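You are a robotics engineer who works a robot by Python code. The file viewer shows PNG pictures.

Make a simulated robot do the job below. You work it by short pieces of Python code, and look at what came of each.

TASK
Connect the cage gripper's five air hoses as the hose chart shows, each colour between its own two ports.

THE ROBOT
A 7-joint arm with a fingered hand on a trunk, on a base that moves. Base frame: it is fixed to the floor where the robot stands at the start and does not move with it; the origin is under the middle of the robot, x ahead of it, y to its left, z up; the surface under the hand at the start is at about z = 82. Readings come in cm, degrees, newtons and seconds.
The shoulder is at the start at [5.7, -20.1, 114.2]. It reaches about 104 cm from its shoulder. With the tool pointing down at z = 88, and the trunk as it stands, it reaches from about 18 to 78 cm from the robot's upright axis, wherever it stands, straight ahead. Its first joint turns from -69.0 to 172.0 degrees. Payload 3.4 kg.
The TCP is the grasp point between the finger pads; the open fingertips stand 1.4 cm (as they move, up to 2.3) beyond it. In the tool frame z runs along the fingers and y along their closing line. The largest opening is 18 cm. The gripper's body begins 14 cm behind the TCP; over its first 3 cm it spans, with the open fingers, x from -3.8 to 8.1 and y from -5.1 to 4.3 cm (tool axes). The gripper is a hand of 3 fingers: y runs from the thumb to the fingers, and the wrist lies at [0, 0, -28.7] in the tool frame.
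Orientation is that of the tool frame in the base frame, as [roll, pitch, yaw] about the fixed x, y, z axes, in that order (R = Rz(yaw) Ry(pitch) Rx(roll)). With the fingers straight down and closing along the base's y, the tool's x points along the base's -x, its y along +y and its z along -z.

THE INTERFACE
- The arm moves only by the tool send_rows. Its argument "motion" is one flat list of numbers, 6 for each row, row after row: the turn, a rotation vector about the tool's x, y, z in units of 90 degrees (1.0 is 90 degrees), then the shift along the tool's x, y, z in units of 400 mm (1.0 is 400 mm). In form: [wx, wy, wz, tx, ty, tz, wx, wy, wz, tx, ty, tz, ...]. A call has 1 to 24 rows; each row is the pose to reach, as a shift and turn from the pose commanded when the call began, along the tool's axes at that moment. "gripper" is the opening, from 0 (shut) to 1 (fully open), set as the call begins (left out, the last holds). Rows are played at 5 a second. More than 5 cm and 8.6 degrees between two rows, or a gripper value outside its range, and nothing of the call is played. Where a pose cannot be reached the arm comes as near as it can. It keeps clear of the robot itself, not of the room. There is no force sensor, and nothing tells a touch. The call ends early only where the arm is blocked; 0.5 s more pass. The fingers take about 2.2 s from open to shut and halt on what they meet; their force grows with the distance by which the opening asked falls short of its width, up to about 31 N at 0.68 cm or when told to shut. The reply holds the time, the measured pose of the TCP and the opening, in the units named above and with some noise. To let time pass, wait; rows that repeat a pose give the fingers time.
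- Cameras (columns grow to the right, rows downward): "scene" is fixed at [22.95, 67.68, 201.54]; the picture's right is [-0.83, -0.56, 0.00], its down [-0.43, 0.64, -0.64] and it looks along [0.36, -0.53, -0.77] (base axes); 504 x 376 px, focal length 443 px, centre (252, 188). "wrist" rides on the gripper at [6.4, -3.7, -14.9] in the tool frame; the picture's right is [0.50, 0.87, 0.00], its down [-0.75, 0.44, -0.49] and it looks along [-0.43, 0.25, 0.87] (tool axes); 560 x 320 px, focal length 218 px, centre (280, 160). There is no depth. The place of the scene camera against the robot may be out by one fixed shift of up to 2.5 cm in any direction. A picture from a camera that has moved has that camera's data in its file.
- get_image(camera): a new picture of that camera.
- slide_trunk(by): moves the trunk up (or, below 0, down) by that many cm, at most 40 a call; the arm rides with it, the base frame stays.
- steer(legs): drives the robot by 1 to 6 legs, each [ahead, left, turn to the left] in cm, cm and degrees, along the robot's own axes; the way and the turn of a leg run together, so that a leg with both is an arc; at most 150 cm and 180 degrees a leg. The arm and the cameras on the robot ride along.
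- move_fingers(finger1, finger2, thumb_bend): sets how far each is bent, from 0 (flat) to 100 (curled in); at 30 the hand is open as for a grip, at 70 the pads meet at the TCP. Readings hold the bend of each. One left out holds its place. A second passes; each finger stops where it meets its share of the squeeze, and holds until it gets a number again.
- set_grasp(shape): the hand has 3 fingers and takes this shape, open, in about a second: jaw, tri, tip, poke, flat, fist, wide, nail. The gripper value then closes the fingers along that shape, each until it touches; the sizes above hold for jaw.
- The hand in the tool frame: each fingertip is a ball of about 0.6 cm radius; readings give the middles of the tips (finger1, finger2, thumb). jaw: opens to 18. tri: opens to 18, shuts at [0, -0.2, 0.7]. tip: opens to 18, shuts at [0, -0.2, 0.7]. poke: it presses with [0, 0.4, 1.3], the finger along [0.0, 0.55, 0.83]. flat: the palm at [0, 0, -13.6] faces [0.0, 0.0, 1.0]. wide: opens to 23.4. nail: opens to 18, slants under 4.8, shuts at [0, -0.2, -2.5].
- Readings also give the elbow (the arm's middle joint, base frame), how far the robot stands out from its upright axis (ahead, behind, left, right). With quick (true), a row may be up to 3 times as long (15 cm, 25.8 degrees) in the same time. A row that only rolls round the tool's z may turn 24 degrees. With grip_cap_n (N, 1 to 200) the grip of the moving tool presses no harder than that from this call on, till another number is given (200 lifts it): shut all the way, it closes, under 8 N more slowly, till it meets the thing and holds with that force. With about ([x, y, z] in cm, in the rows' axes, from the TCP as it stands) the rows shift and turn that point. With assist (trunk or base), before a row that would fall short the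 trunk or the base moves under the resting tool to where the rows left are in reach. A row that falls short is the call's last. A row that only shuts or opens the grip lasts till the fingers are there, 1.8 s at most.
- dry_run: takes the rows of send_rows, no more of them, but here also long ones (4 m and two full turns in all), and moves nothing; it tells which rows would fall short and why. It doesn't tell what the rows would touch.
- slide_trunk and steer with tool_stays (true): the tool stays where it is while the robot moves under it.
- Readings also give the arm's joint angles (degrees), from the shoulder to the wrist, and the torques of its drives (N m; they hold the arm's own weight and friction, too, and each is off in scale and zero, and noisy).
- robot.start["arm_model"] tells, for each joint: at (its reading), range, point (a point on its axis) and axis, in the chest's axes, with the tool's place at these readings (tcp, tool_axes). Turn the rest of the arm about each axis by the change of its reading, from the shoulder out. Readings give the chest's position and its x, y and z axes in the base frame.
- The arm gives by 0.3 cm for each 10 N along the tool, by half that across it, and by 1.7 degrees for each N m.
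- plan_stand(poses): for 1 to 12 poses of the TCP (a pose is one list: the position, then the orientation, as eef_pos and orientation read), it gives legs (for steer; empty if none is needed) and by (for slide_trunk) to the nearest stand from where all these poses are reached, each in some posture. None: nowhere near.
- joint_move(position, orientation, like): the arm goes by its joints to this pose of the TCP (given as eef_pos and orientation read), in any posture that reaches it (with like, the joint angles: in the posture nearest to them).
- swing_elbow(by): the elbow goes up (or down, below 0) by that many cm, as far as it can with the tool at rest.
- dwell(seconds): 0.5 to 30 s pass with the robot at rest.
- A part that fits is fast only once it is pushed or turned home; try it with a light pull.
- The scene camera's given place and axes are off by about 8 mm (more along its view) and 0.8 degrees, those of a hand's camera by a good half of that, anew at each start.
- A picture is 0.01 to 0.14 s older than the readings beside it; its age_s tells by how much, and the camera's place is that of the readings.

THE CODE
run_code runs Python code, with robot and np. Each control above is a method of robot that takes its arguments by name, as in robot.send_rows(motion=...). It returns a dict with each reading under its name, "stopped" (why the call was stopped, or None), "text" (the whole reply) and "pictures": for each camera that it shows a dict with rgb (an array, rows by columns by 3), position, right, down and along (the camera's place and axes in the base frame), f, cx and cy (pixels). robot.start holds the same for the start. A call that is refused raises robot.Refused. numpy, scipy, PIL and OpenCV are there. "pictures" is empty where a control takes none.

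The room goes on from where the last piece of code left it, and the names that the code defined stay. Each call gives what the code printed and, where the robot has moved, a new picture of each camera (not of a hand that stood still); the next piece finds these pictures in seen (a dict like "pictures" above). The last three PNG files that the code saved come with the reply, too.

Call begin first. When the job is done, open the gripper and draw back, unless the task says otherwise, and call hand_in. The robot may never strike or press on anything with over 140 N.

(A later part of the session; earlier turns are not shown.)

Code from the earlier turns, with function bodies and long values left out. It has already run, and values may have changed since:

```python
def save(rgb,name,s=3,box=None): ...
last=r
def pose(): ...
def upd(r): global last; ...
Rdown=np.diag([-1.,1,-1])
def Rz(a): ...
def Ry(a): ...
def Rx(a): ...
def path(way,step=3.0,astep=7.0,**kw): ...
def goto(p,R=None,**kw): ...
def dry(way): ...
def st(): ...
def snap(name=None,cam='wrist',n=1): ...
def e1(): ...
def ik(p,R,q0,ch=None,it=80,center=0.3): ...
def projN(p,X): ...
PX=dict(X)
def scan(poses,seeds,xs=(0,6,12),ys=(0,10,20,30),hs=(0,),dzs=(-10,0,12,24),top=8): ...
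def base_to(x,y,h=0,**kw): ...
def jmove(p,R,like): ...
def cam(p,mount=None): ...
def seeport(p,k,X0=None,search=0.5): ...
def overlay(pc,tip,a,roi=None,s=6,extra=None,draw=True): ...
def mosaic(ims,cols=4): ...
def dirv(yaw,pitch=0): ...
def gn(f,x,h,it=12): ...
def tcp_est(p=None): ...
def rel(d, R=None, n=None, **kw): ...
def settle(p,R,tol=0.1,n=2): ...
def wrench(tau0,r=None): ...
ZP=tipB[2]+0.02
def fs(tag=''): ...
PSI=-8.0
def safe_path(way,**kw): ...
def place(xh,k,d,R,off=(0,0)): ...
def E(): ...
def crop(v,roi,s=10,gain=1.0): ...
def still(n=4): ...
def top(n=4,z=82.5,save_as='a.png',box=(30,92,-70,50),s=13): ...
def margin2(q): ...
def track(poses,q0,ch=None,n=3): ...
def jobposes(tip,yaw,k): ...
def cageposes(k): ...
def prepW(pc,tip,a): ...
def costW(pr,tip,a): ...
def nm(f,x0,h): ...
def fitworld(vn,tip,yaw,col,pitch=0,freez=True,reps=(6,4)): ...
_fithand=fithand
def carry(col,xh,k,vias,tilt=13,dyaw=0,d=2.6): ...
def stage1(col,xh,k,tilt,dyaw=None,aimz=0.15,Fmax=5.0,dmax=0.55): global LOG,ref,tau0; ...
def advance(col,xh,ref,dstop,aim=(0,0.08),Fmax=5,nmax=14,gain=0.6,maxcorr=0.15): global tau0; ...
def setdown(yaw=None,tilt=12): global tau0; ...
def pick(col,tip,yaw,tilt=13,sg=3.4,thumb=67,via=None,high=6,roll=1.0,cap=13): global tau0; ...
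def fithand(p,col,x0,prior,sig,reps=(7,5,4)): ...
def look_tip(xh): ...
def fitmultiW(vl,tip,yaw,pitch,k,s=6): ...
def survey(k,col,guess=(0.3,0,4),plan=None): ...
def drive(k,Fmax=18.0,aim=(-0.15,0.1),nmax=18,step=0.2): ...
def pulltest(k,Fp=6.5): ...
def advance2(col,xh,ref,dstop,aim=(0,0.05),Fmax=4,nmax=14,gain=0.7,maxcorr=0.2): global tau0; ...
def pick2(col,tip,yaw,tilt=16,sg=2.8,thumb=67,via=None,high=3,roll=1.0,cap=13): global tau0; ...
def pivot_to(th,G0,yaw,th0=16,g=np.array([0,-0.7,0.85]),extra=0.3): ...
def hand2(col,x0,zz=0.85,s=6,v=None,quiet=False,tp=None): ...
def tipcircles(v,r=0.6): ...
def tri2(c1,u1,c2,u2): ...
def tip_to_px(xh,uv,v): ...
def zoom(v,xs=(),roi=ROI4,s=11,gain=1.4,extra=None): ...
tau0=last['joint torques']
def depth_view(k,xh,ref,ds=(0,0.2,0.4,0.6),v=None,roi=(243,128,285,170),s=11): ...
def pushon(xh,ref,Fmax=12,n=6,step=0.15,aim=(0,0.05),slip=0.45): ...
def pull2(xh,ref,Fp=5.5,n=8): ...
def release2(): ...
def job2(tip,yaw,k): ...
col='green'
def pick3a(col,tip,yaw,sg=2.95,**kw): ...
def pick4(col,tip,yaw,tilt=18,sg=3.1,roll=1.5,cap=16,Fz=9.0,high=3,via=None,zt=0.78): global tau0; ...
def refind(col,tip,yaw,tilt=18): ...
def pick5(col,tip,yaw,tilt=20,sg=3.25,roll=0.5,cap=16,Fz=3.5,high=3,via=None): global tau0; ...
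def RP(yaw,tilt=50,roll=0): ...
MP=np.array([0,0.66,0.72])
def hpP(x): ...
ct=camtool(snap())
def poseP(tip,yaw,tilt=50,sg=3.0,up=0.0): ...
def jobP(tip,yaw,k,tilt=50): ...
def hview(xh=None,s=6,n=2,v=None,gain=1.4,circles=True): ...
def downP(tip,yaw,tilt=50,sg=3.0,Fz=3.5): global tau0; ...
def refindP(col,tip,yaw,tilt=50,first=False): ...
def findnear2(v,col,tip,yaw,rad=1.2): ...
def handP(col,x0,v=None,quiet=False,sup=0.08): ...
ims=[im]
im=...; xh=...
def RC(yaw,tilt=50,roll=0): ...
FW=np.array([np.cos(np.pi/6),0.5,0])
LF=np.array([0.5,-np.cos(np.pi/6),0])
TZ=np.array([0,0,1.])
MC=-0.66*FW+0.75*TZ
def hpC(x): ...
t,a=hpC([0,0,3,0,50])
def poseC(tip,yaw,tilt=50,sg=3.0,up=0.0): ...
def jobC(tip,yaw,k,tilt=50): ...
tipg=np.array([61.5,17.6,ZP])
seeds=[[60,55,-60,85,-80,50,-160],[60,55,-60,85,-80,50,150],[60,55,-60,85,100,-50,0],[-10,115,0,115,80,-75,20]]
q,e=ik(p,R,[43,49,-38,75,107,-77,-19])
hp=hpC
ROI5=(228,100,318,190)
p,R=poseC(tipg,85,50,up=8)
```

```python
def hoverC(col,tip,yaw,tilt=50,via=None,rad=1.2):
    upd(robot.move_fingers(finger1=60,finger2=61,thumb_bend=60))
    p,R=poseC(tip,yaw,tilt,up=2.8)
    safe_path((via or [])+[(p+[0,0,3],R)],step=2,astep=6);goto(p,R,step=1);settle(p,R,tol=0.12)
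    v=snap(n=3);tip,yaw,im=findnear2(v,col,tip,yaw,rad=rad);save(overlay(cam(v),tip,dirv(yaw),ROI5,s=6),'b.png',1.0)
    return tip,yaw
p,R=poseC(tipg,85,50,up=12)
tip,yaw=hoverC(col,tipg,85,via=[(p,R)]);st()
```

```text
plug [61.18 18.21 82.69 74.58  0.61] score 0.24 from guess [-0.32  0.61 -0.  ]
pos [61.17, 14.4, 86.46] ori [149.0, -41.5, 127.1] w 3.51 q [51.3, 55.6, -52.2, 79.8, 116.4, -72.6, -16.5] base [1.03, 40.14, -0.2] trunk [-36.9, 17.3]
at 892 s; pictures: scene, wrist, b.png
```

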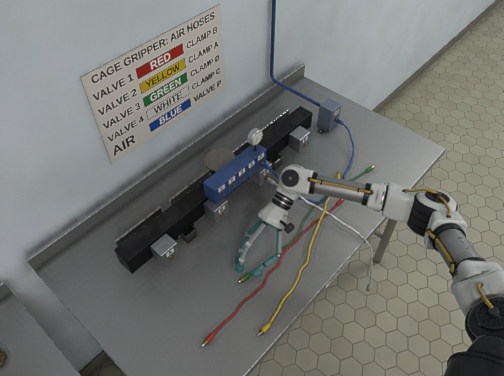

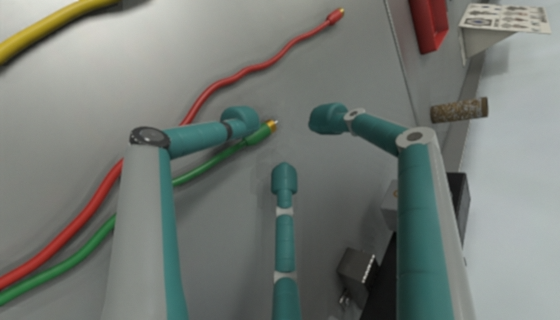

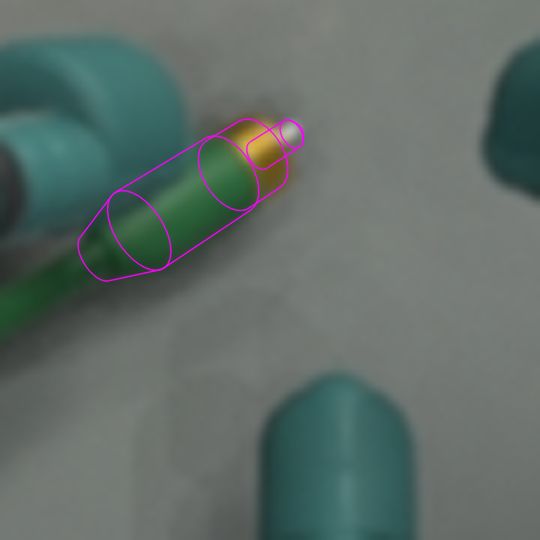

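```python
def downC(tip,yaw,tilt=50,sg=3.0,Fz=3.5,f1=65):
    global tau0
    upd(robot.move_fingers(finger1=f1,finger2=64,thumb_bend=64))
    p,R=poseC(tip,yaw,tilt,sg,up=2.0);goto(p,R,step=0.7,astep=3)
    p,R=poseC(tip,yaw,tilt,sg,up=1.1);goto(p,R,step=0.7,astep=3);settle(p,R,tol=0.08)
    upd(robot.move_fingers(finger2=65,thumb_bend=65))
    rel([0,0,-0.45]);tau0=last['joint torques']
    for i in range(16):
        pe=np.mean([tcp_est()[0] for j in range(2)],0);e=p-pe;e[2]=0
        c=np.clip(0.6*e,-0.12,0.12) if np.linalg.norm(e)>0.07 else np.zeros(3)
        rel(c+[0,0,-0.09]);F=wrench(tau0)
        if F[2]>Fz : break
    v=snap();pe,Re=tcp_est(v)
    print('tips z',np.array([(pe+Re@np.array(t))[2] for t in last['fingertips']]),'F',F.round(1),'off (fwd,left)',(Rz(yaw).T@(pe-p))[:2],last['fingertips'])
def handC(col,x0,v=None,quiet=False,sup=0.08):
    v=v or snap(n=3)
    T=np.array(v['tips']);m=(T[2]+T[1])/2-MC;ph=np.radians(x0[4])
    l0=m@LF;u0=m@(FW*np.sin(ph)-TZ*np.cos(ph))
    x0=np.array(x0,float).copy();x0[0]=l0;x0[1]=u0
    x,sd=_fithand(v,col,x0,[l0,u0,x0[2],0,x0[4]],[0.06,sup,0.5,20,25])
    t,a=hp(x);pe,Re=tcp_est(v);w=Re@a
    if not quiet: print('hand',x,'(mid %.2f %.2f)'%(l0,u0),'res %.3f'%sd,'| world tip',pe+Re@t,'yaw %.1f pitch %.1f'%(np.degrees(np.arctan2(w[1],w[0])),np.degrees(np.arcsin(w[2]))))
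    return x,hview(x,v=v,circles=False,gain=1.3),v
upd(robot.send_rows(motion=[0]*6,grip_cap_n=18))
downC(tip,yaw);ims=[hview()]
upd(robot.move_fingers(thumb_bend=67,finger2=69));upd(robot.dwell(seconds=0.5));fs();ims.append(hview())
rel([0,0,0.6],step=0.25);fs();ims.append(hview())
rel([0,0,0.8],step=0.4);fs();xh,im,v=handC(col,[0,0,3,0,50]);ims.append(im);print(still(3))
save(mosaic(ims,4),'a.png',1.1)
```

```text
tips z [84.9  82.82 82.77] F [-1.7 -0.3  5.8] off (fwd,left) [ 0.02 -0.02] [[1.57, 0.86, 0.65], [-1.53, 0.91, 0.73], [0.01, -1.71, 0.84]]
 [60.44, 15.17, 83.97] [65.0, 68.0, 67.0] [[1.57, 0.86, 0.65], [-0.85, 0.29, 0.78], [0.03, -1.66, 0.78]] 1.46 F [ 0.61 -0.55  4.45]
 [60.38, 15.25, 84.19] [65.0, 69.0, 66.0] [[1.57, 0.86, 0.65], [-0.89, 0.08, 0.76], [-0.02, -1.95, 0.87]] 1.66 F [ 1.52  1.03 -2.83]
 [60.45, 15.15, 85.12] [65.0, 69.0, 66.0] [[1.57, 0.86, 0.65], [-0.89, 0.08, 0.76], [-0.02, -1.95, 0.87]] 1.66 F [ 1.45  0.59 -2.82]
hand [ 0.46 -0.16  3.03  3.59 44.69 -1.68] (mid 0.58 -0.20) res 0.071 | world tip [60.63 18.43 84.08] yaw 78.2 pitch 5.1
[0.005, 0.005]
at 906 s; pictures: scene, wrist, a.png
```

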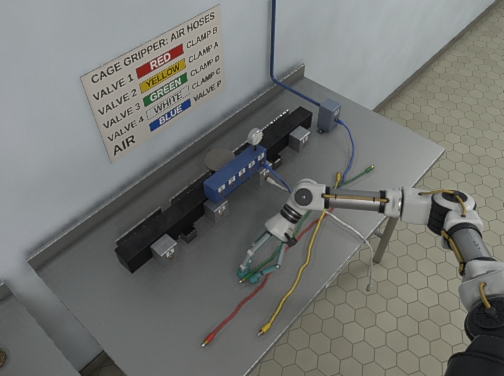

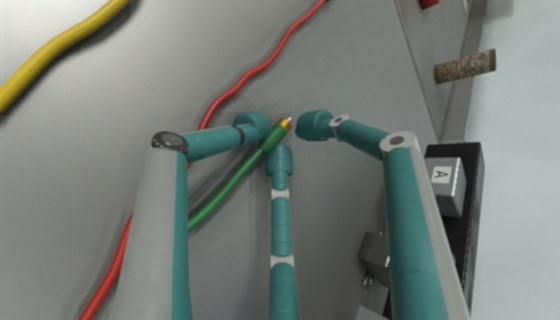

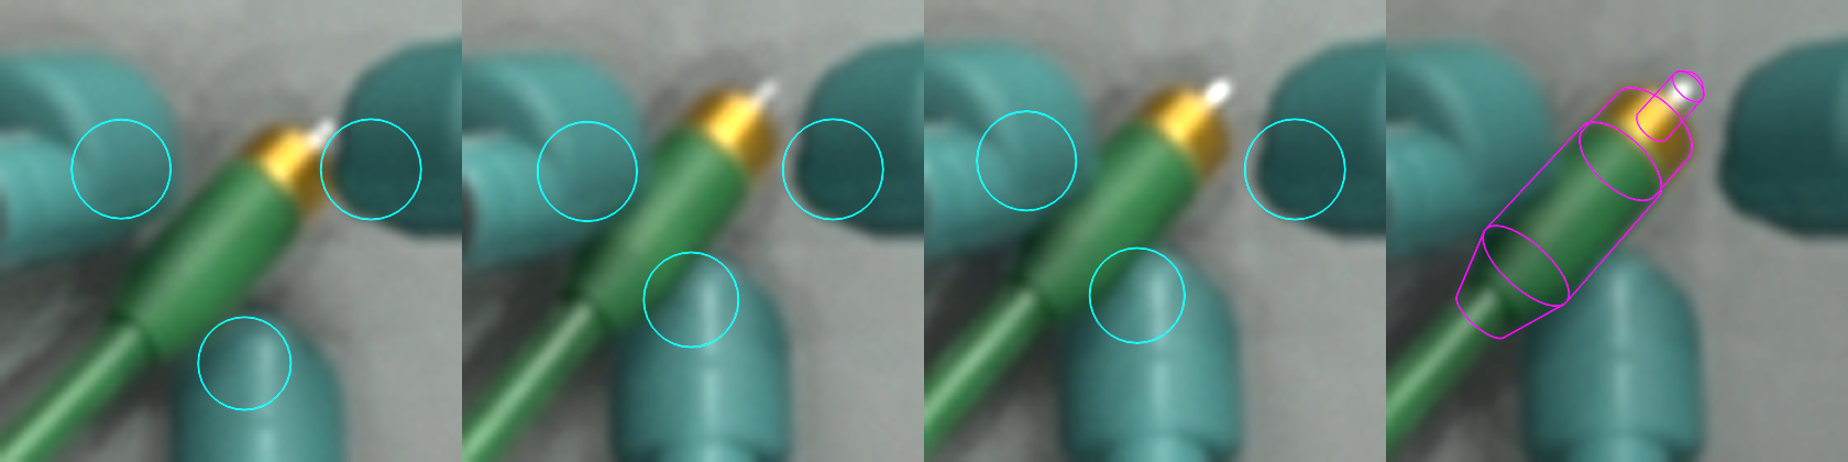

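```python
ims=[]
upd(robot.move_fingers(finger1=68));fs();xh,im,v=handC(col,xh);ims.append(im)
upd(robot.move_fingers(thumb_bend=68));fs();xh,im,v=handC(col,xh);ims.append(im)
upd(robot.dwell(seconds=1));fs();ims.append(hview())
save(mosaic(ims,4),'a.png',1.2)
```

```text
[60.46, 15.16, 85.14] [68.0, 69.0, 66.0] [[0.88, 0.46, 0.69], [-0.82, 0.21, 0.75], [0.11, -1.78, 0.89]] 1.06 F [ 0.33  0.34 -0.83]
hand [ 0.18  0.2   3.03 12.25 46.49  1.32] (mid 0.50 -0.08) res 0.070 | world tip [60.45 18.42 84.36] yaw 86.8 pitch 3.2
 [60.46, 15.15, 85.14] [68.0, 66.0, 69.0] [[0.88, 0.46, 0.69], [-1.36, 0.61, 0.89], [-0.03, -0.93, 0.79]] 0.21 F [ 0.49  0.54 -1.04]
hand [-0.18 -0.11  3.15 -6.51 56.81 -3.86] (mid -0.21 -0.08) res 0.062 | world tip [61.81 18.18 83.5 ] yaw 68.0 pitch -6.9
 [60.46, 15.15, 85.14] [68.0, 66.0, 69.0] [[0.88, 0.46, 0.69], [-1.36, 0.61, 0.89], [-0.03, -0.93, 0.79]] 0.23 F [ 0.86  0.57 -1.62]
at 909 s; pictures: scene, wrist, a.png
```

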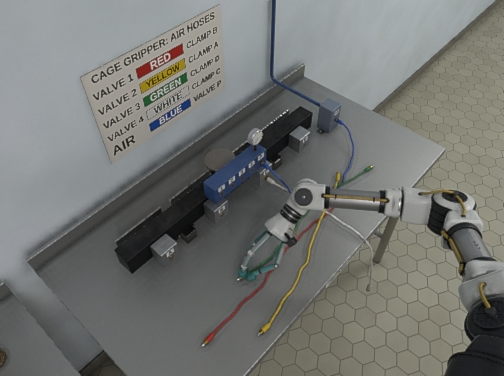

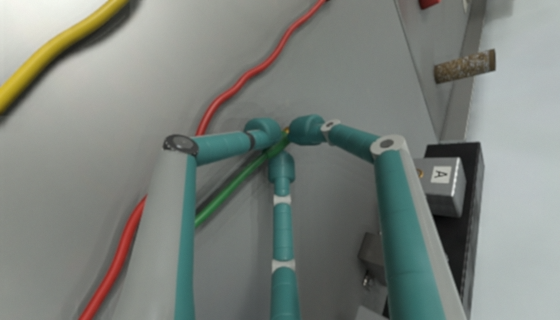

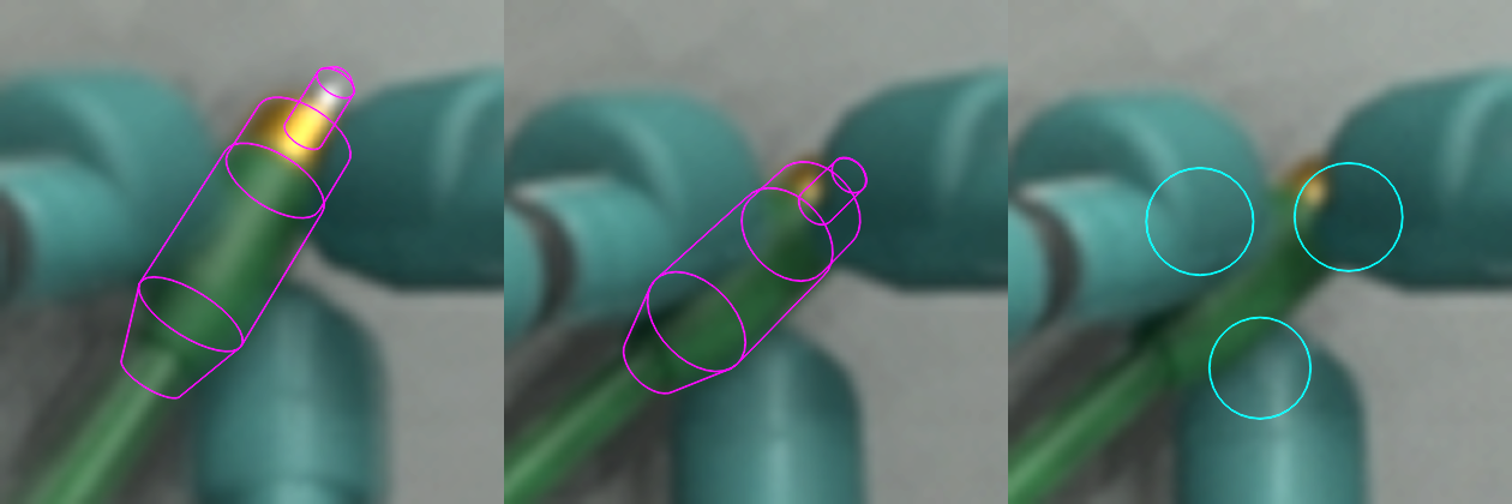

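```python
rel([0,0,-0.9],step=0.3)
upd(robot.move_fingers(finger1=62,finger2=63,thumb_bend=63));rel([0,0,2],step=0.5)
tip,yaw=hoverC(col,np.array([61.6,18.2,ZP]),72)
def pickC(col,tip,yaw,cap=18,f1=67,sg=3.0,tilt=50):
    upd(robot.send_rows(motion=[0]*6,grip_cap_n=cap))
    downC(tip,yaw,tilt,sg,f1=f1);ims=[hview()]
    upd(robot.move_fingers(thumb_bend=67,finger2=69));upd(robot.dwell(seconds=0.5));fs();ims.append(hview())
    rel([0,0,0.6],step=0.25);fs();ims.append(hview())
    rel([0,0,0.8],step=0.4);fs();xh,im,v=handC(col,[0,0,sg,0,tilt]);ims.append(im);print(still(3))
    save(mosaic(ims,4),'a.png',1.1)
    return xh
xh=pickC(col,tip,yaw)
```

```text
plug [61.02 18.7  82.7  79.27  0.98] score 0.24 from guess [-0.58  0.5  -0.  ]
tips z [84.44 82.78 82.79] F [-2.2 -1.1  3.5] off (fwd,left) [-0.06 -0.05] [[1.21, 0.55, 0.69], [-1.55, 0.96, 0.65], [0.03, -1.75, 0.66]]
 [60.57, 15.57, 83.84] [67.0, 69.0, 64.0] [[1.21, 0.55, 0.69], [-0.81, 0.24, 0.8], [-0.03, -1.7, 0.58]] 1.16 F [-0.38  0.42  2.78]
 [60.39, 15.52, 84.44] [67.0, 70.0, 64.0] [[1.21, 0.55, 0.69], [-0.78, 0.07, 0.55], [0.06, -1.93, 0.74]] 1.28 F [ 0.16  0.91 -1.87]
 [60.56, 15.46, 85.4] [67.0, 70.0, 64.0] [[1.21, 0.55, 0.69], [-0.78, 0.07, 0.55], [0.06, -1.93, 0.74]] 1.28 F [ 0.1   0.73 -1.57]
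hand [ 0.46  0.07  2.85 11.07 45.02 -7.45] (mid 0.63 -0.02) res 0.072 | world tip [60.1  18.58 84.62] yaw 90.1 pitch 4.8
[0.005, 0.006]
at 931 s; pictures: scene, wrist, b.png, a.png
```

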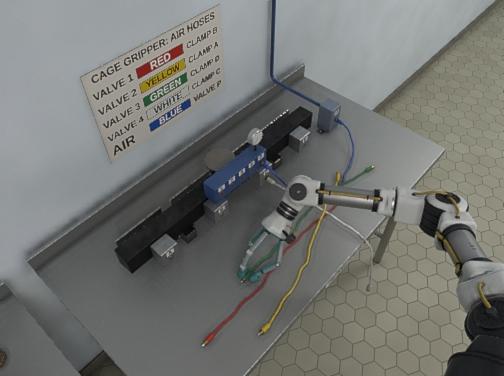

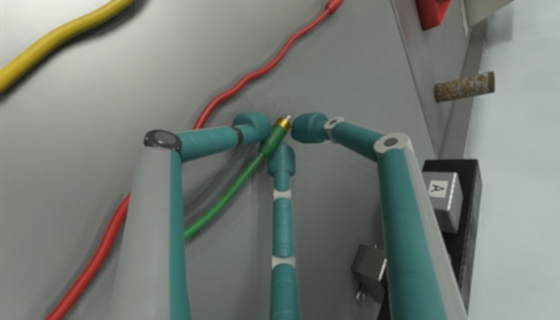

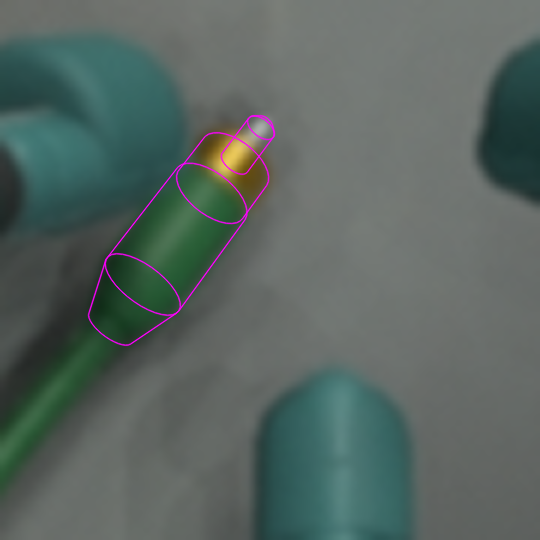

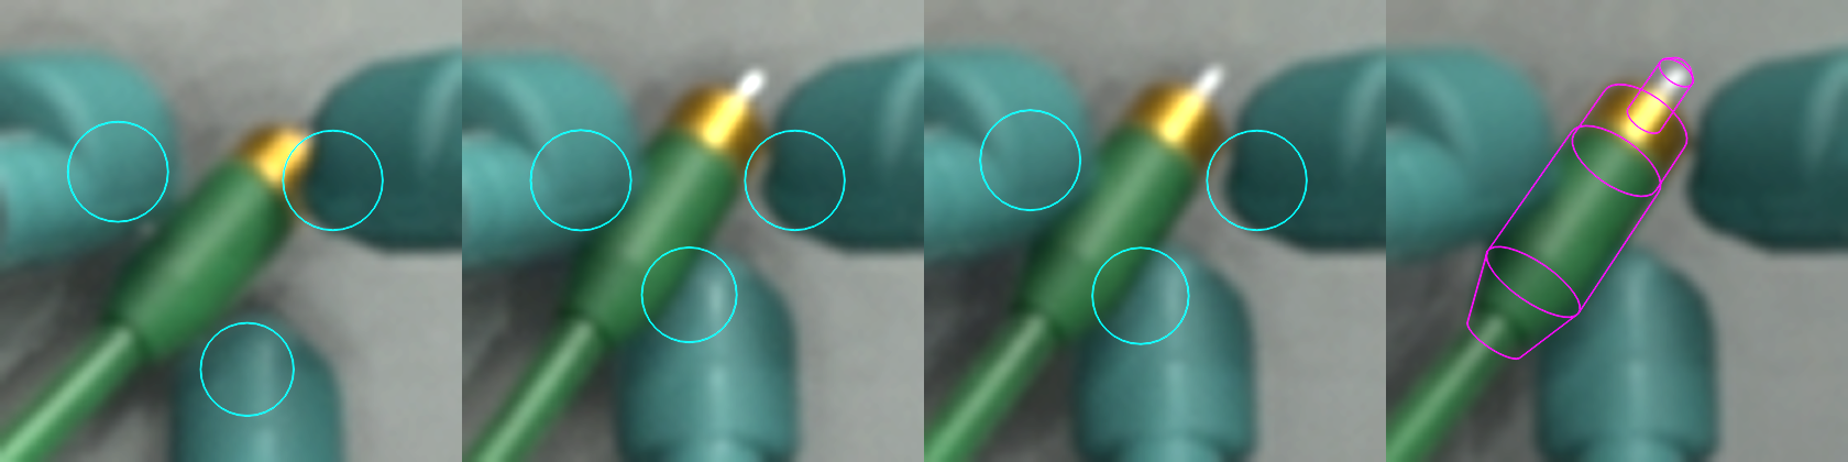

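```python
def gap():
    T=np.array(last['fingertips']);return np.linalg.norm(T[1]-T[2])
def carryC(col,xh,vias,step=0.9):
    ims=[]
    way=[]
    for x,y,z,h in vias:
        R=RC(h-xh[3],xh[4]+2);way.append((np.array([x,y,z],float)-R@MC,R))
    t=dry(way)
    if not t.startswith('every'): print(t);raise RuntimeError('reach')
    for w in way:
        path([w],step=step,astep=3.5);print(last['eef_pos'],last['fingertips'],'gap %.2f'%gap())
        xh,im,v=handC(col,xh);ims.append(im)
        if gap()<1.85: save(mosaic(ims,4),'a.png',1.1);raise RuntimeError('lost')
    save(mosaic(ims,4),'a.png',1.1)
    return xh
xh=carryC(col,xh,[(61,14,88,82),(63,8,92,60),(66,1,95,30)]);top(save_as='b.png')
```

```text
[60.9, 14.05, 88.91] [[1.21, 0.55, 0.69], [-0.78, 0.07, 0.55], [0.06, -1.93, 0.74]] gap 2.18
hand [ 0.47  0.06  2.89  8.78 46.42 -6.58] (mid 0.63 -0.01) res 0.076 | world tip [60.9  17.17 87.87] yaw 79.8 pitch 0.6
[62.8, 8.16, 93.0] [[1.21, 0.55, 0.69], [-0.78, 0.07, 0.55], [0.06, -1.93, 0.74]] gap 2.18
hand [ 0.44 -0.02  2.93 10.67 40.12 -7.95] (mid 0.63 -0.01) res 0.073 | world tip [64.02 11.01 92.24] yaw 59.4 pitch 6.8
[66.1, 0.69, 95.93] [[1.21, 0.55, 0.69], [-0.78, 0.07, 0.55], [0.06, -1.93, 0.74]] gap 2.18
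hand [  0.49   0.04   2.94  13.7   22.21 -10.5 ] (mid 0.63 0.01) res 0.065 | world tip [68.15  2.76 96.12] yaw 34.1 pitch 24.4
at 939 s; pictures: scene, wrist, a.png, b.png
```

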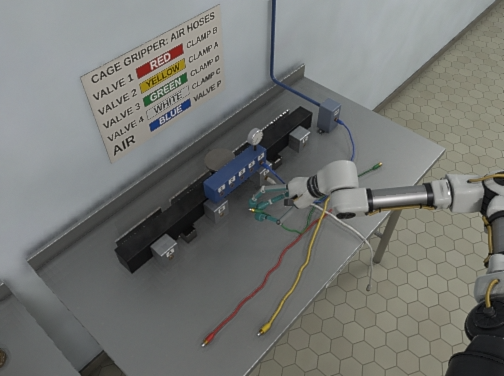

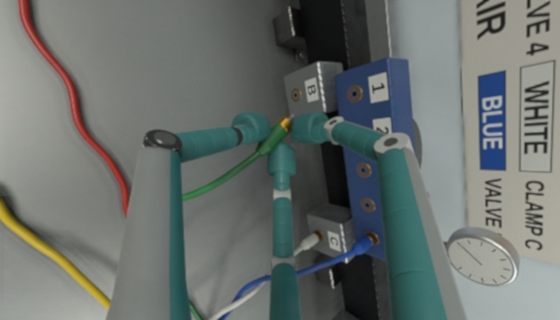

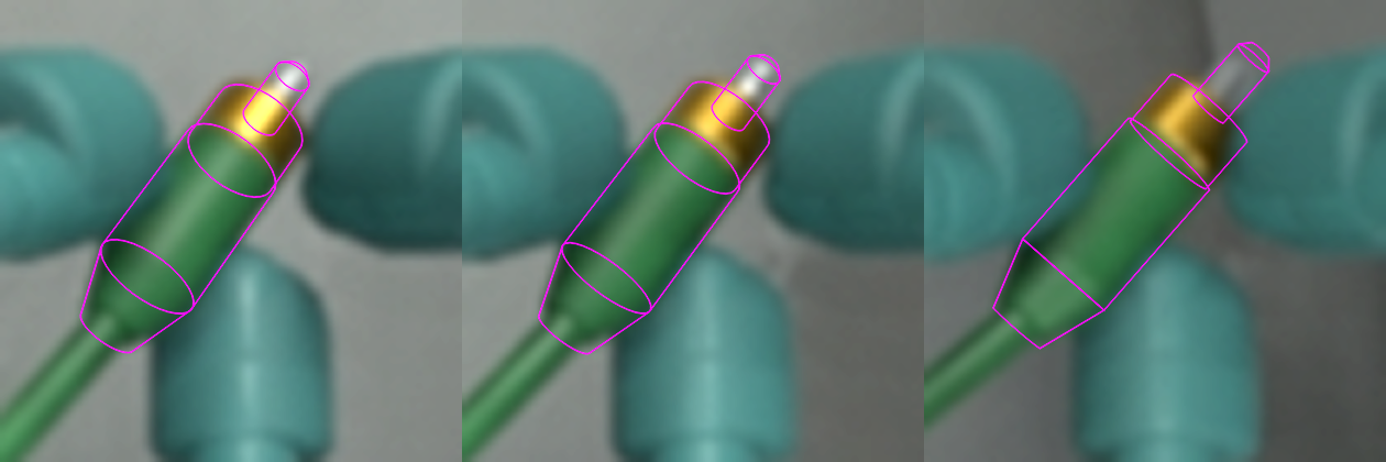

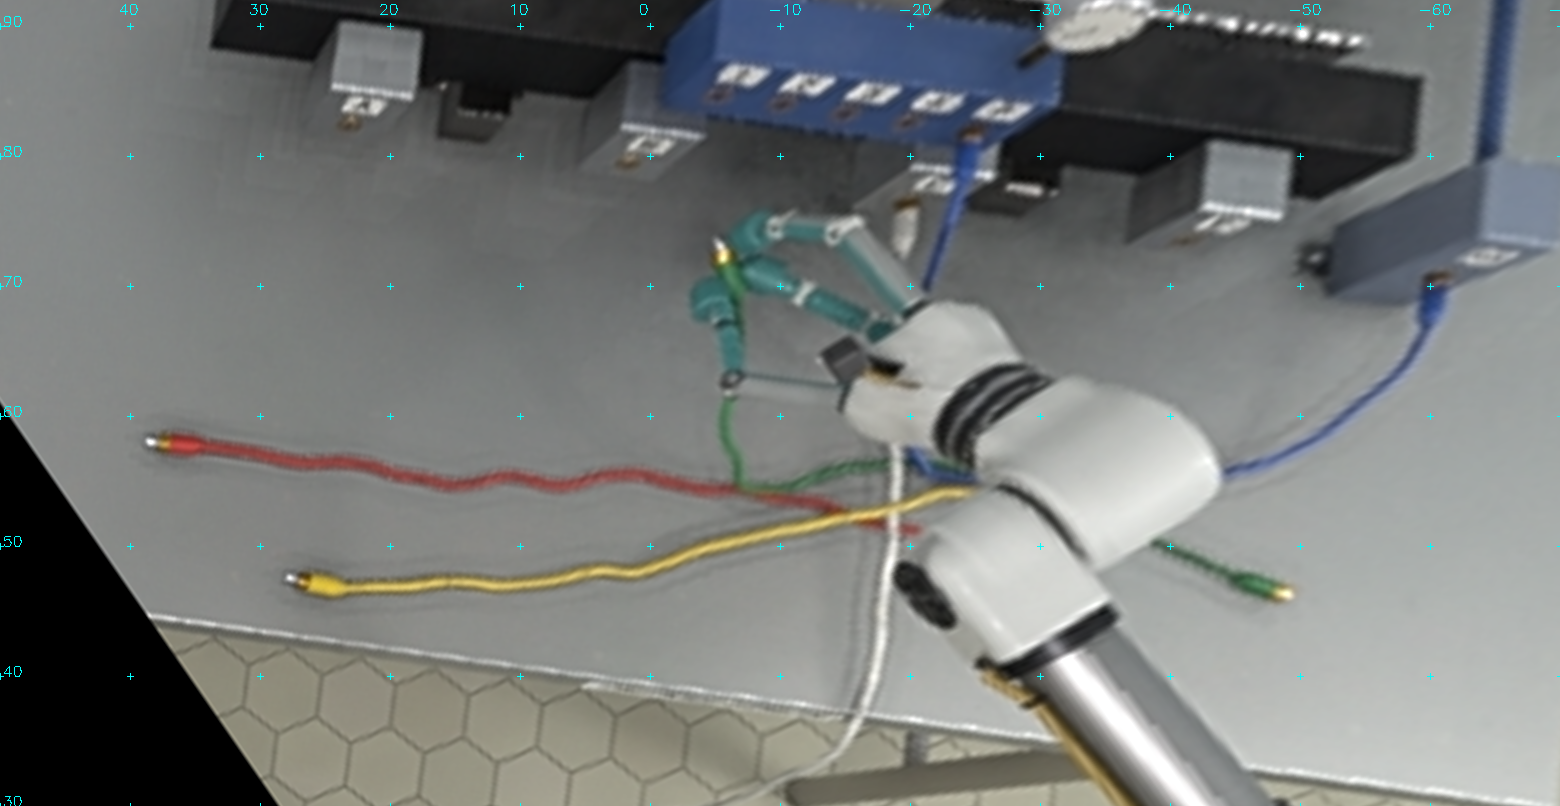

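```python
def atC(x,y,z,h,th): 
    R=RC(h,th);return (np.array([x,y,z],float)-R@MC,R)
ims=[]
for w in [atC(63,8,91,49,45),atC(61,14,86,70,48),atC(60.8,15,83.6,76,52),atC(60.8,15,83.3,76,58)]:
    path([w],step=0.8,astep=3.5);print(last['eef_pos'],last['fingertips'],'gap %.2f'%gap())
    xh,im,v=handC(col,xh);ims.append(im)
save(mosaic(ims,4),'a.png',1.1)
```

```text
[62.78, 8.03, 92.01] [[1.21, 0.55, 0.69], [-0.65, 0.12, 0.62], [0.06, -1.93, 0.74]] gap 2.17
hand [ 0.57 -0.01  2.99 13.69 15.15 -0.7 ] (mid 0.64 0.05) res 0.079 | world tip [63.45 10.84 92.38] yaw 64.6 pitch 28.8
[60.98, 13.83, 87.08] [[1.21, 0.55, 0.69], [-0.65, 0.12, 0.62], [0.06, -1.93, 0.74]] gap 2.17
hand [ 0.56 -0.06  2.98 15.48 16.57  0.61] (mid 0.64 0.06) res 0.072 | world tip [60.45 16.73 87.49] yaw 87.8 pitch 30.2
[60.81, 14.76, 84.56] [[1.21, 0.55, 0.69], [-0.65, 0.12, 0.62], [0.06, -1.93, 0.74]] gap 2.17
hand [ 0.58 -0.03  2.85 13.35 30.66  0.77] (mid 0.64 0.05) res 0.079 | world tip [60.19 17.85 84.46] yaw 90.1 pitch 20.8
[60.79, 14.83, 84.3] [[1.21, 0.55, 0.69], [-0.65, 0.12, 0.62], [0.06, -1.93, 0.74]] gap 2.17
hand [ 0.62  0.    2.73 12.43 41.12  2.19] (mid 0.64 0.04) res 0.083 | world tip [60.25 17.91 84.05] yaw 88.8 pitch 16.6
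at 949 s; pictures: scene, wrist, a.png
```

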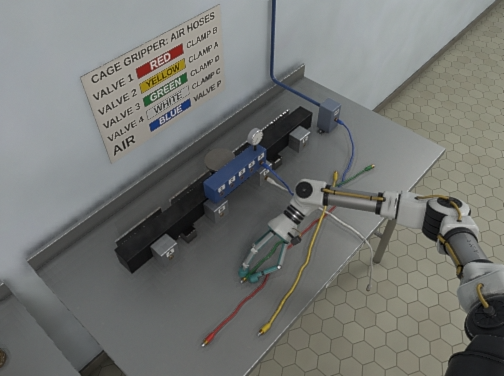

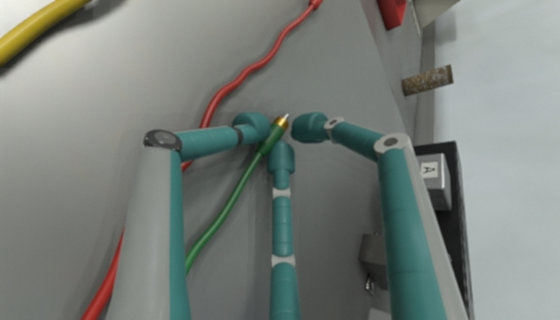

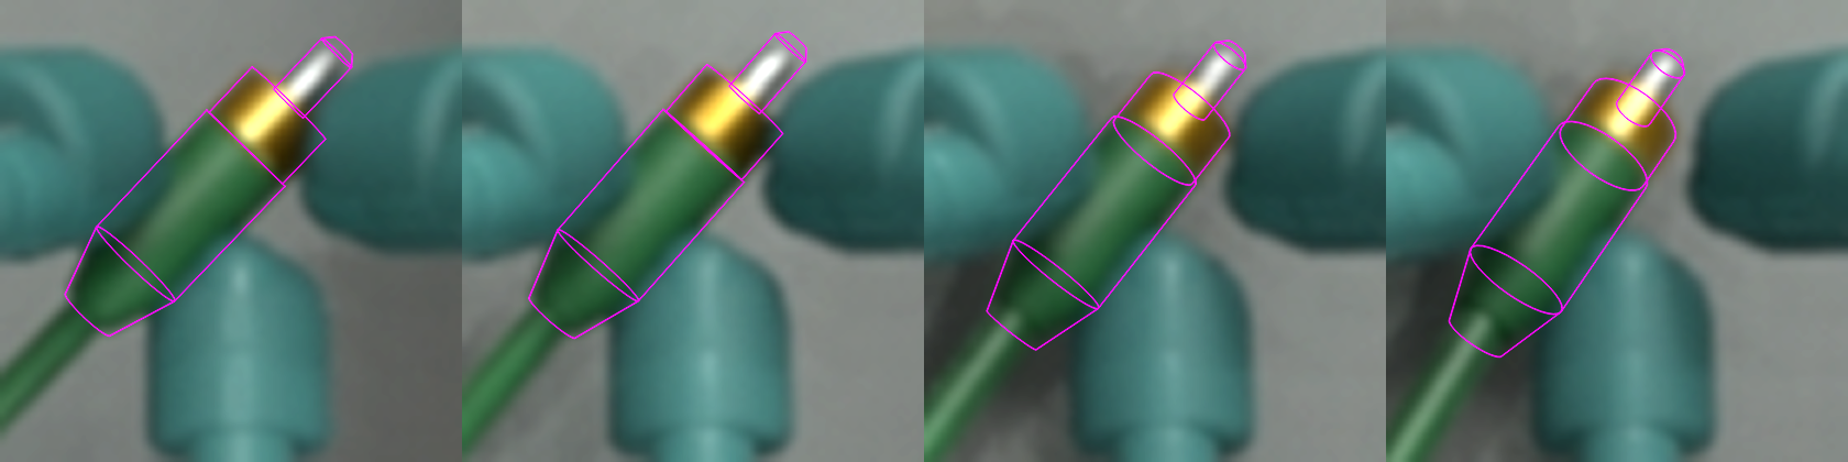

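```python
ims=[]
upd(robot.move_fingers(thumb_bend=66));fs();print(gap());xh,im,v=handC(col,xh);ims.append(im);ims.append(hview(v=v))
save(mosaic(ims,4),'a.png',1.3)
```

```text
[60.77, 14.7, 84.29] [67.0, 68.0, 66.0] [[1.21, 0.55, 0.69], [-0.91, 0.48, 0.78], [-0.01, -1.55, 0.69]] 0.96 F [ 0.96  1.01 -0.46]
2.2223861050681544
hand [ 0.3  -0.11  2.68 10.06 57.67 -8.86] (mid 0.23 0.01) res 0.074 | world tip [60.6  17.76 83.2 ] yaw 85.9 pitch 0.5
at 952 s; pictures: scene, wrist, a.png
```

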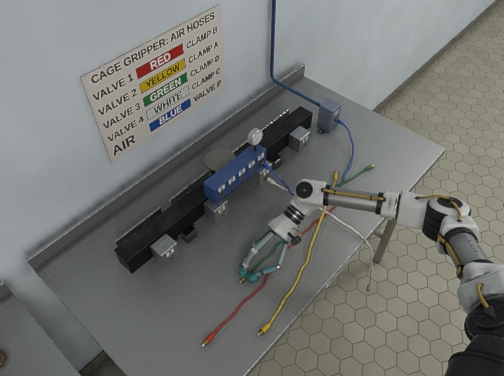

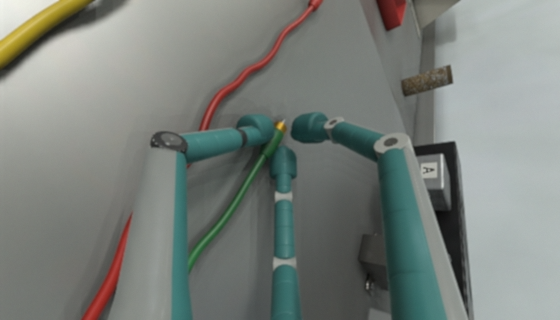

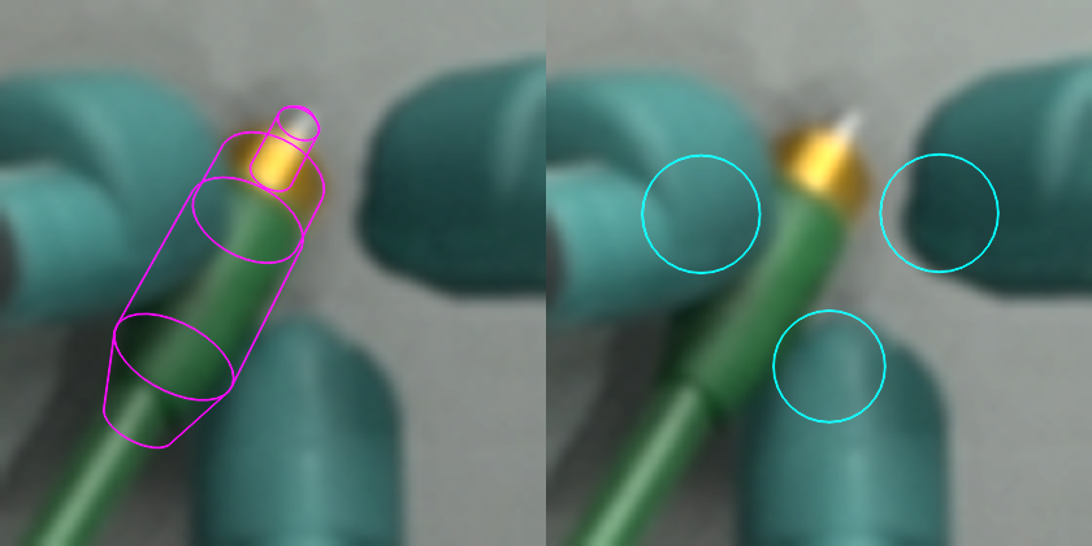

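```python
upd(robot.move_fingers(finger1=62,finger2=63,thumb_bend=63));rel([0,0,2],step=0.5)
tip,yaw=hoverC(col,np.array([60.5,18.0,ZP]),85)
xh=pickC(col,tip,yaw,f1=69,sg=3.2,tilt=52)
```

```text
plug [61.02 18.3  82.7  84.8   0.78] score 0.24 from guess [0.52 0.3  0.  ]
tips z [84.11 82.71 82.68] F [-1.6 -0.1  5.1] off (fwd,left) [-0.11  0.06] [[0.73, 0.4, 0.69], [-1.54, 0.9, 0.74], [-0.01, -1.83, 0.78]]
 [60.79, 14.92, 83.62] [69.0, 67.0, 65.0] [[0.81, 0.54, 0.74], [-1.06, 0.61, 0.84], [-0.02, -1.38, 0.64]] 0.51 F [1.3  0.54 0.6 ]
 [60.95, 14.9, 84.27] [69.0, 69.0, 67.0] [[0.71, 0.34, 0.72], [-0.62, 0.51, 0.86], [0.0, -1.59, 0.87]] 0.62 F [-0.23 -0.17 -1.09]
 [60.88, 14.9, 85.06] [69.0, 69.0, 67.0] [[0.71, 0.34, 0.72], [-0.62, 0.51, 0.86], [0.0, -1.59, 0.87]] 0.62 F [ 1.69  0.27 -2.12]
hand [  0.19   0.14   3.32  13.56  46.81 -10.15] (mid 0.31 0.02) res 0.079 | world tip [60.12 18.39 84.41] yaw 98.6 pitch 5.1
[0.005, 0.005]
at 972 s; pictures: scene, wrist, b.png, a.png
```

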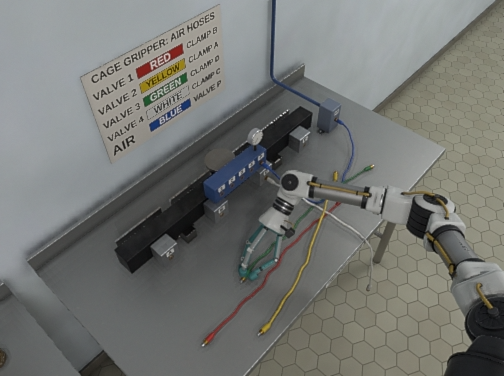

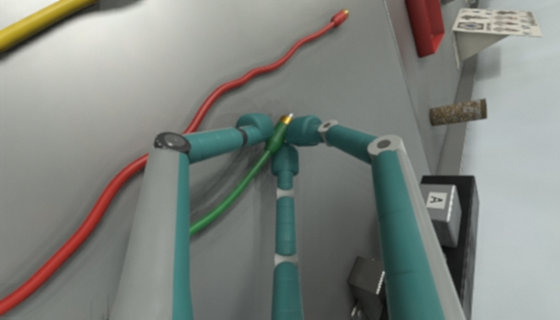

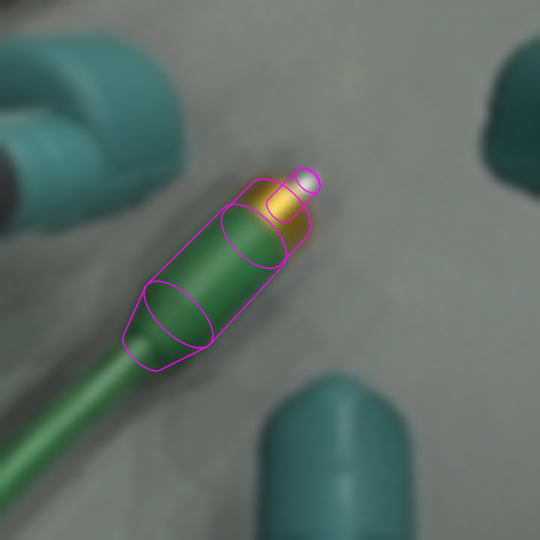

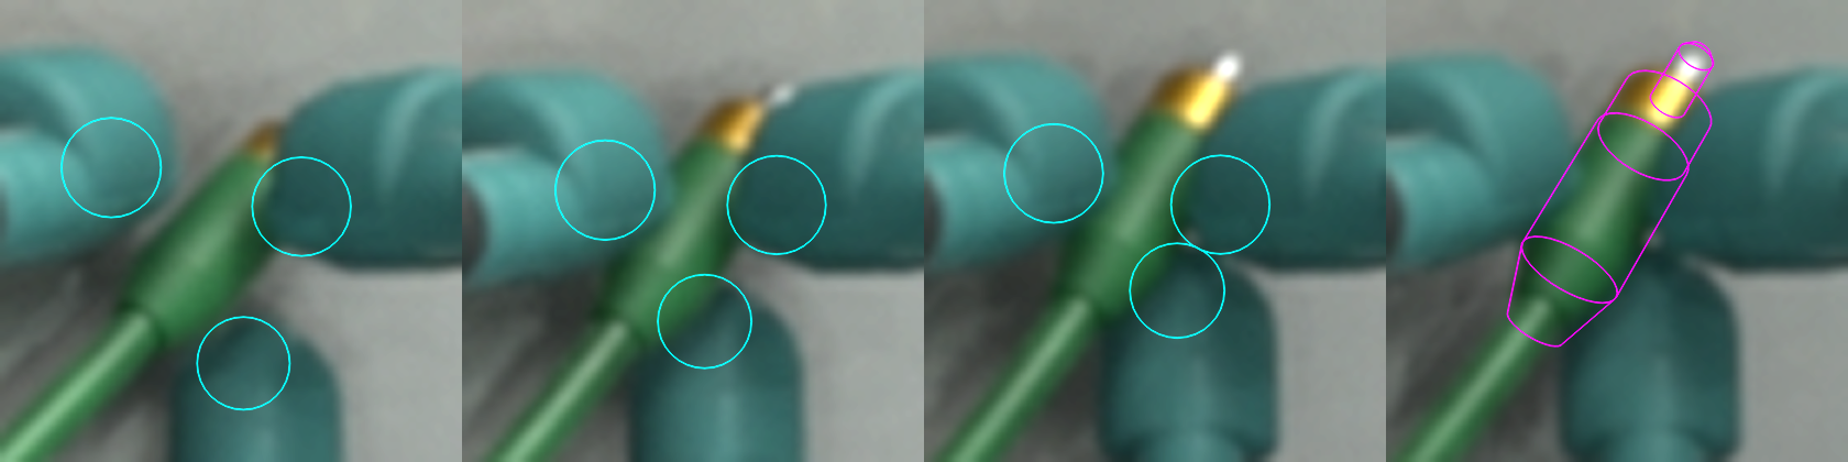

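```python
def carryC(col,xh,vias,step=0.9,dth=1):
    ims=[]
    def W(xh,via):
        x,y,z,h=via;R=RC(h-xh[3],xh[4]+dth);return (np.array([x,y,z],float)-R@MC,R)
    t=dry([W(xh,v) for v in vias])
    if not t.startswith('every'): print(t);raise RuntimeError('reach')
    for via in vias:
        path([W(xh,via)],step=step,astep=3.5);print(last['eef_pos'],last['fingertips'],'gap %.2f'%gap())
        xh,im,v=handC(col,xh);ims.append(im)
        if gap()<1.85: save(mosaic(ims,4),'a.png',1.1);raise RuntimeError('lost')
        if xh[4]<30: print('nose came up');break
    save(mosaic(ims,4),'a.png',1.1)
    return xh
xh=carryC(col,xh,[(61,14,88,85),(63,8,92,60),(66,1,95,30)])
```

```text
[61.04, 13.99, 88.9] [[0.71, 0.34, 0.72], [-0.56, 0.55, 0.85], [0.0, -1.59, 0.87]] gap 2.21
hand [ 0.18  0.08  3.45 12.72 47.69 -7.02] (mid 0.31 0.04) res 0.083 | world tip [61.13 17.58 87.97] yaw 84.3 pitch 0.1
[62.66, 7.71, 93.03] [[0.81, 0.4, 0.64], [-0.56, 0.55, 0.85], [0.0, -1.59, 0.87]] gap 2.21
hand [  0.17   0.08   3.43  16.11  39.12 -11.12] (mid 0.31 0.04) res 0.075 | world tip [64.04 11.06 92.68] yaw 63.5 pitch 9.6
[66.1, 1.11, 96.32] [[0.81, 0.4, 0.64], [-0.56, 0.55, 0.85], [0.0, -1.59, 0.87]] gap 2.21
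hand [  0.2    0.09   3.4   17.75  34.21 -11.15] (mid 0.31 0.01) res 0.071 | world tip [68.83  3.11 95.66] yaw 31.7 pitch 5.4
at 979 s; pictures: scene, wrist, a.png
```

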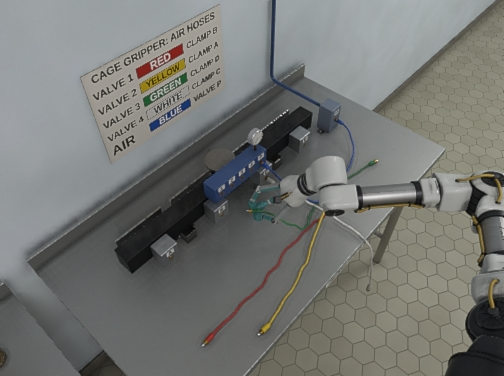

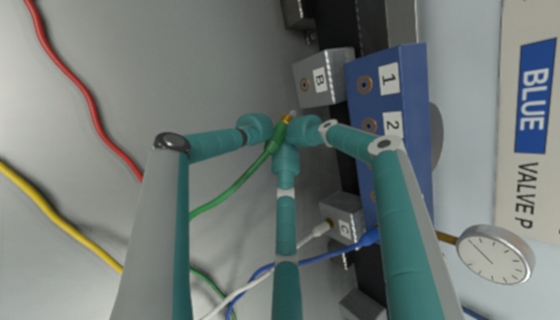

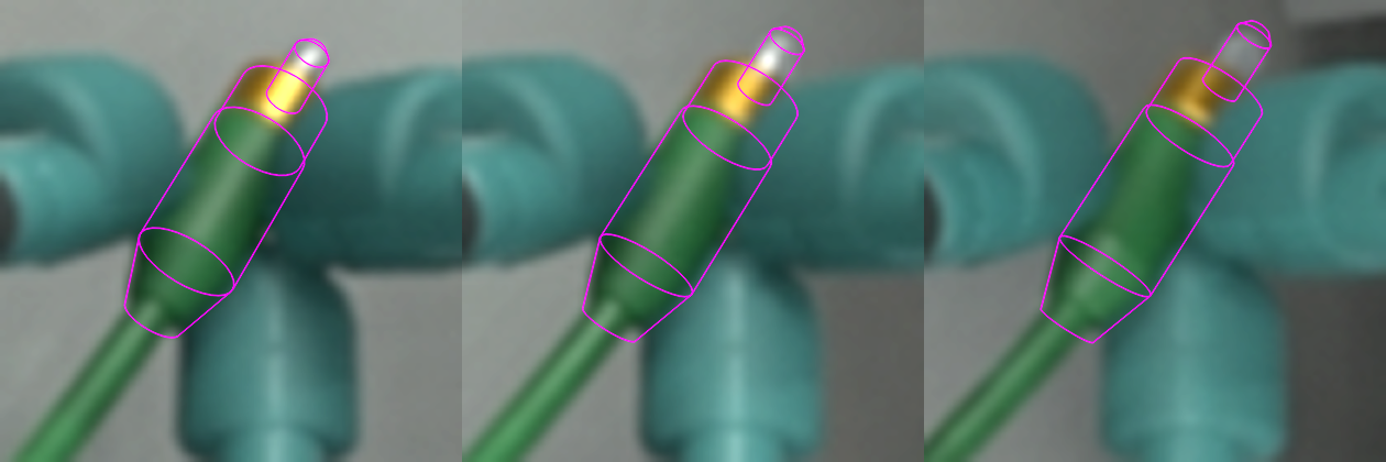

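```python
k='3'
def stageC(col,xh,k,d,dth=0,step=0.8):
    R=RC(PSI-xh[3],xh[4]+dth);p,R=place(xh,k,d,R)
    t=dry([(p,R),place(xh,k,-1.3,R)])
    if not t.startswith('every'): print(t);raise RuntimeError('reach')
    path([(p,R)],step=step,astep=3);print(last['eef_pos'],last['fingertips'],'gap %.2f'%gap())
    return handC(col,xh)
xh,im1,v=stageC(col,xh,k,5.0)
print(seeport(v,k,search=0.5))
save(mosaic([im1,np.clip(crop(v,(250,80,350,180),5,1.4),0,255)],2),'a.png',1.2)
```

```text
[68.57, -5.08, 96.24] [[0.81, 0.4, 0.64], [-0.56, 0.55, 0.85], [0.0, -1.59, 0.87]] gap 2.21
hand [ 0.12 -0.07  3.49 16.2  35.33 -8.08] (mid 0.31 -0.00) res 0.079 | world tip [71.84 -5.47 95.  ] yaw -9.5 pitch -0.9
{'uv': array([330.48,  63.33]), 'X': array([76.79, -6.29, 95.35]), 'cost': np.float64(0.15705366213831745), 'teal': np.float64(0.0), 'dark': np.float64(0.4530956748266816), 'dist': np.float64(21.031421563234947), 'off': array([-0.15, -0.09])}
at 982 s; pictures: scene, wrist, a.png
```

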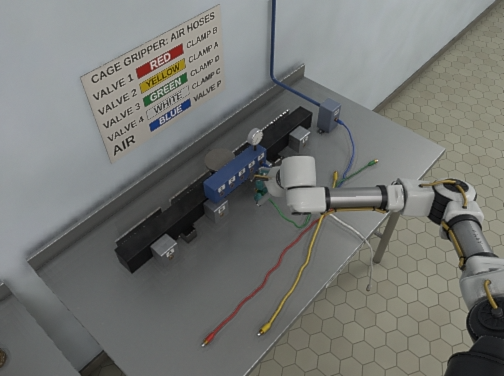

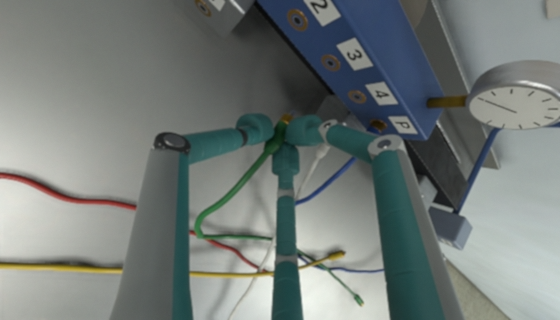

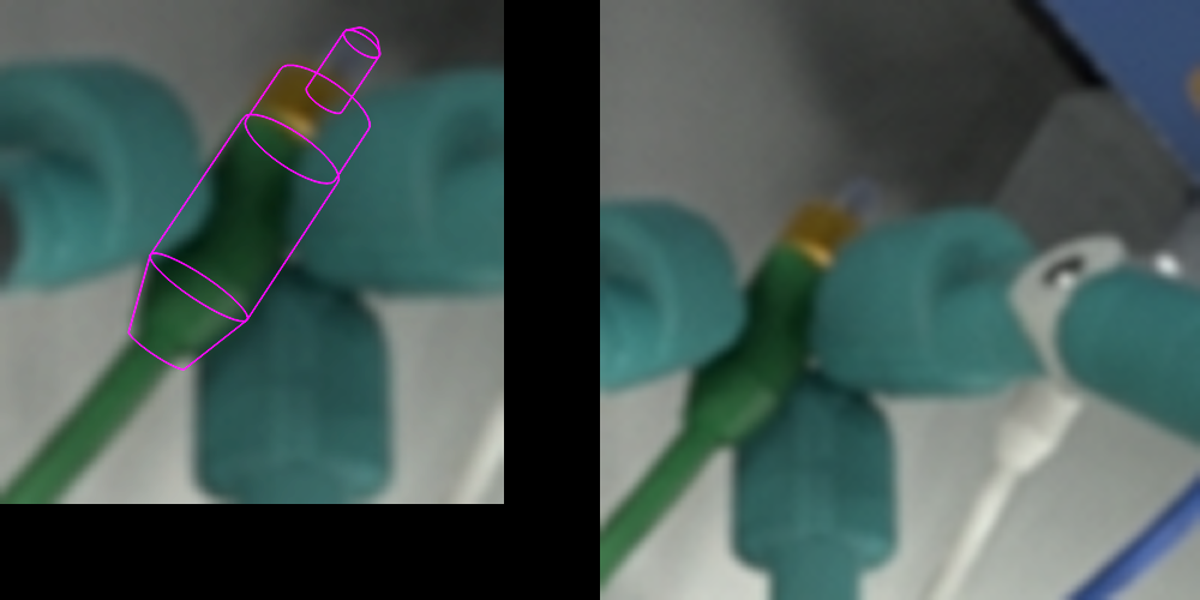

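```python
def port_offset(vs,ks):
    obs=[]
    for v in vs:
        for kk in ks:
            s=seeport(v,kk,search=0.5)
            if s and s['cost']<0.4 and s['teal']<0.05: obs.append((cam(v),kk,s['uv']))
    f=lambda T:np.concatenate([projN(c,PX[kk]+T)-uv for c,kk,uv in obs]+[T*0.3])
    T,r=gn(f,np.zeros(3),[.03,.03,.03])
    return T,r[:-3].std(),[o[1] for o in obs]
pv=[v];p0,R0=pose()
for d in [(-1,0,-3),(1.0,0,0),(2.4,0,0)]:
    goto(p0+E().T@np.array(d),R0,step=0.8);pv.append(snap(n=3))
for vs in [pv]+[[x] for x in pv]:
    T,sd,o=port_offset(vs,['1','2','3','4']);print(E()@T,'px %.2f'%sd,o)
xh,im1,v=handC(col,xh);print(last['fingertips'])
save(mosaic([im1,crop(v,(250,60,350,160),5,1.5)],2),'a.png',1.2)
```

```text
[ 0.09 -0.13  0.01] px 0.97 ['2', '3', '4', '3', '4', '2', '3', '4', '2', '3', '4']
[-0.03 -0.13 -0.05] px 0.04 ['2', '3', '4']
[ 0.04 -0.17  0.04] px 0.00 ['3', '4']
[ 0.2  -0.07  0.08] px 0.05 ['2', '3', '4']
[ 0.04 -0.07  0.12] px 0.12 ['2', '3', '4']
hand [ 0.14 -0.04  3.48 20.73 25.02 -9.46] (mid 0.31 0.00) res 0.077 | world tip [74.25 -5.33 95.69] yaw -4.6 pitch 8.9
[[0.81, 0.4, 0.64], [-0.56, 0.55, 0.85], [0.0, -1.59, 0.87]]
at 986 s; pictures: scene, wrist, a.png
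```

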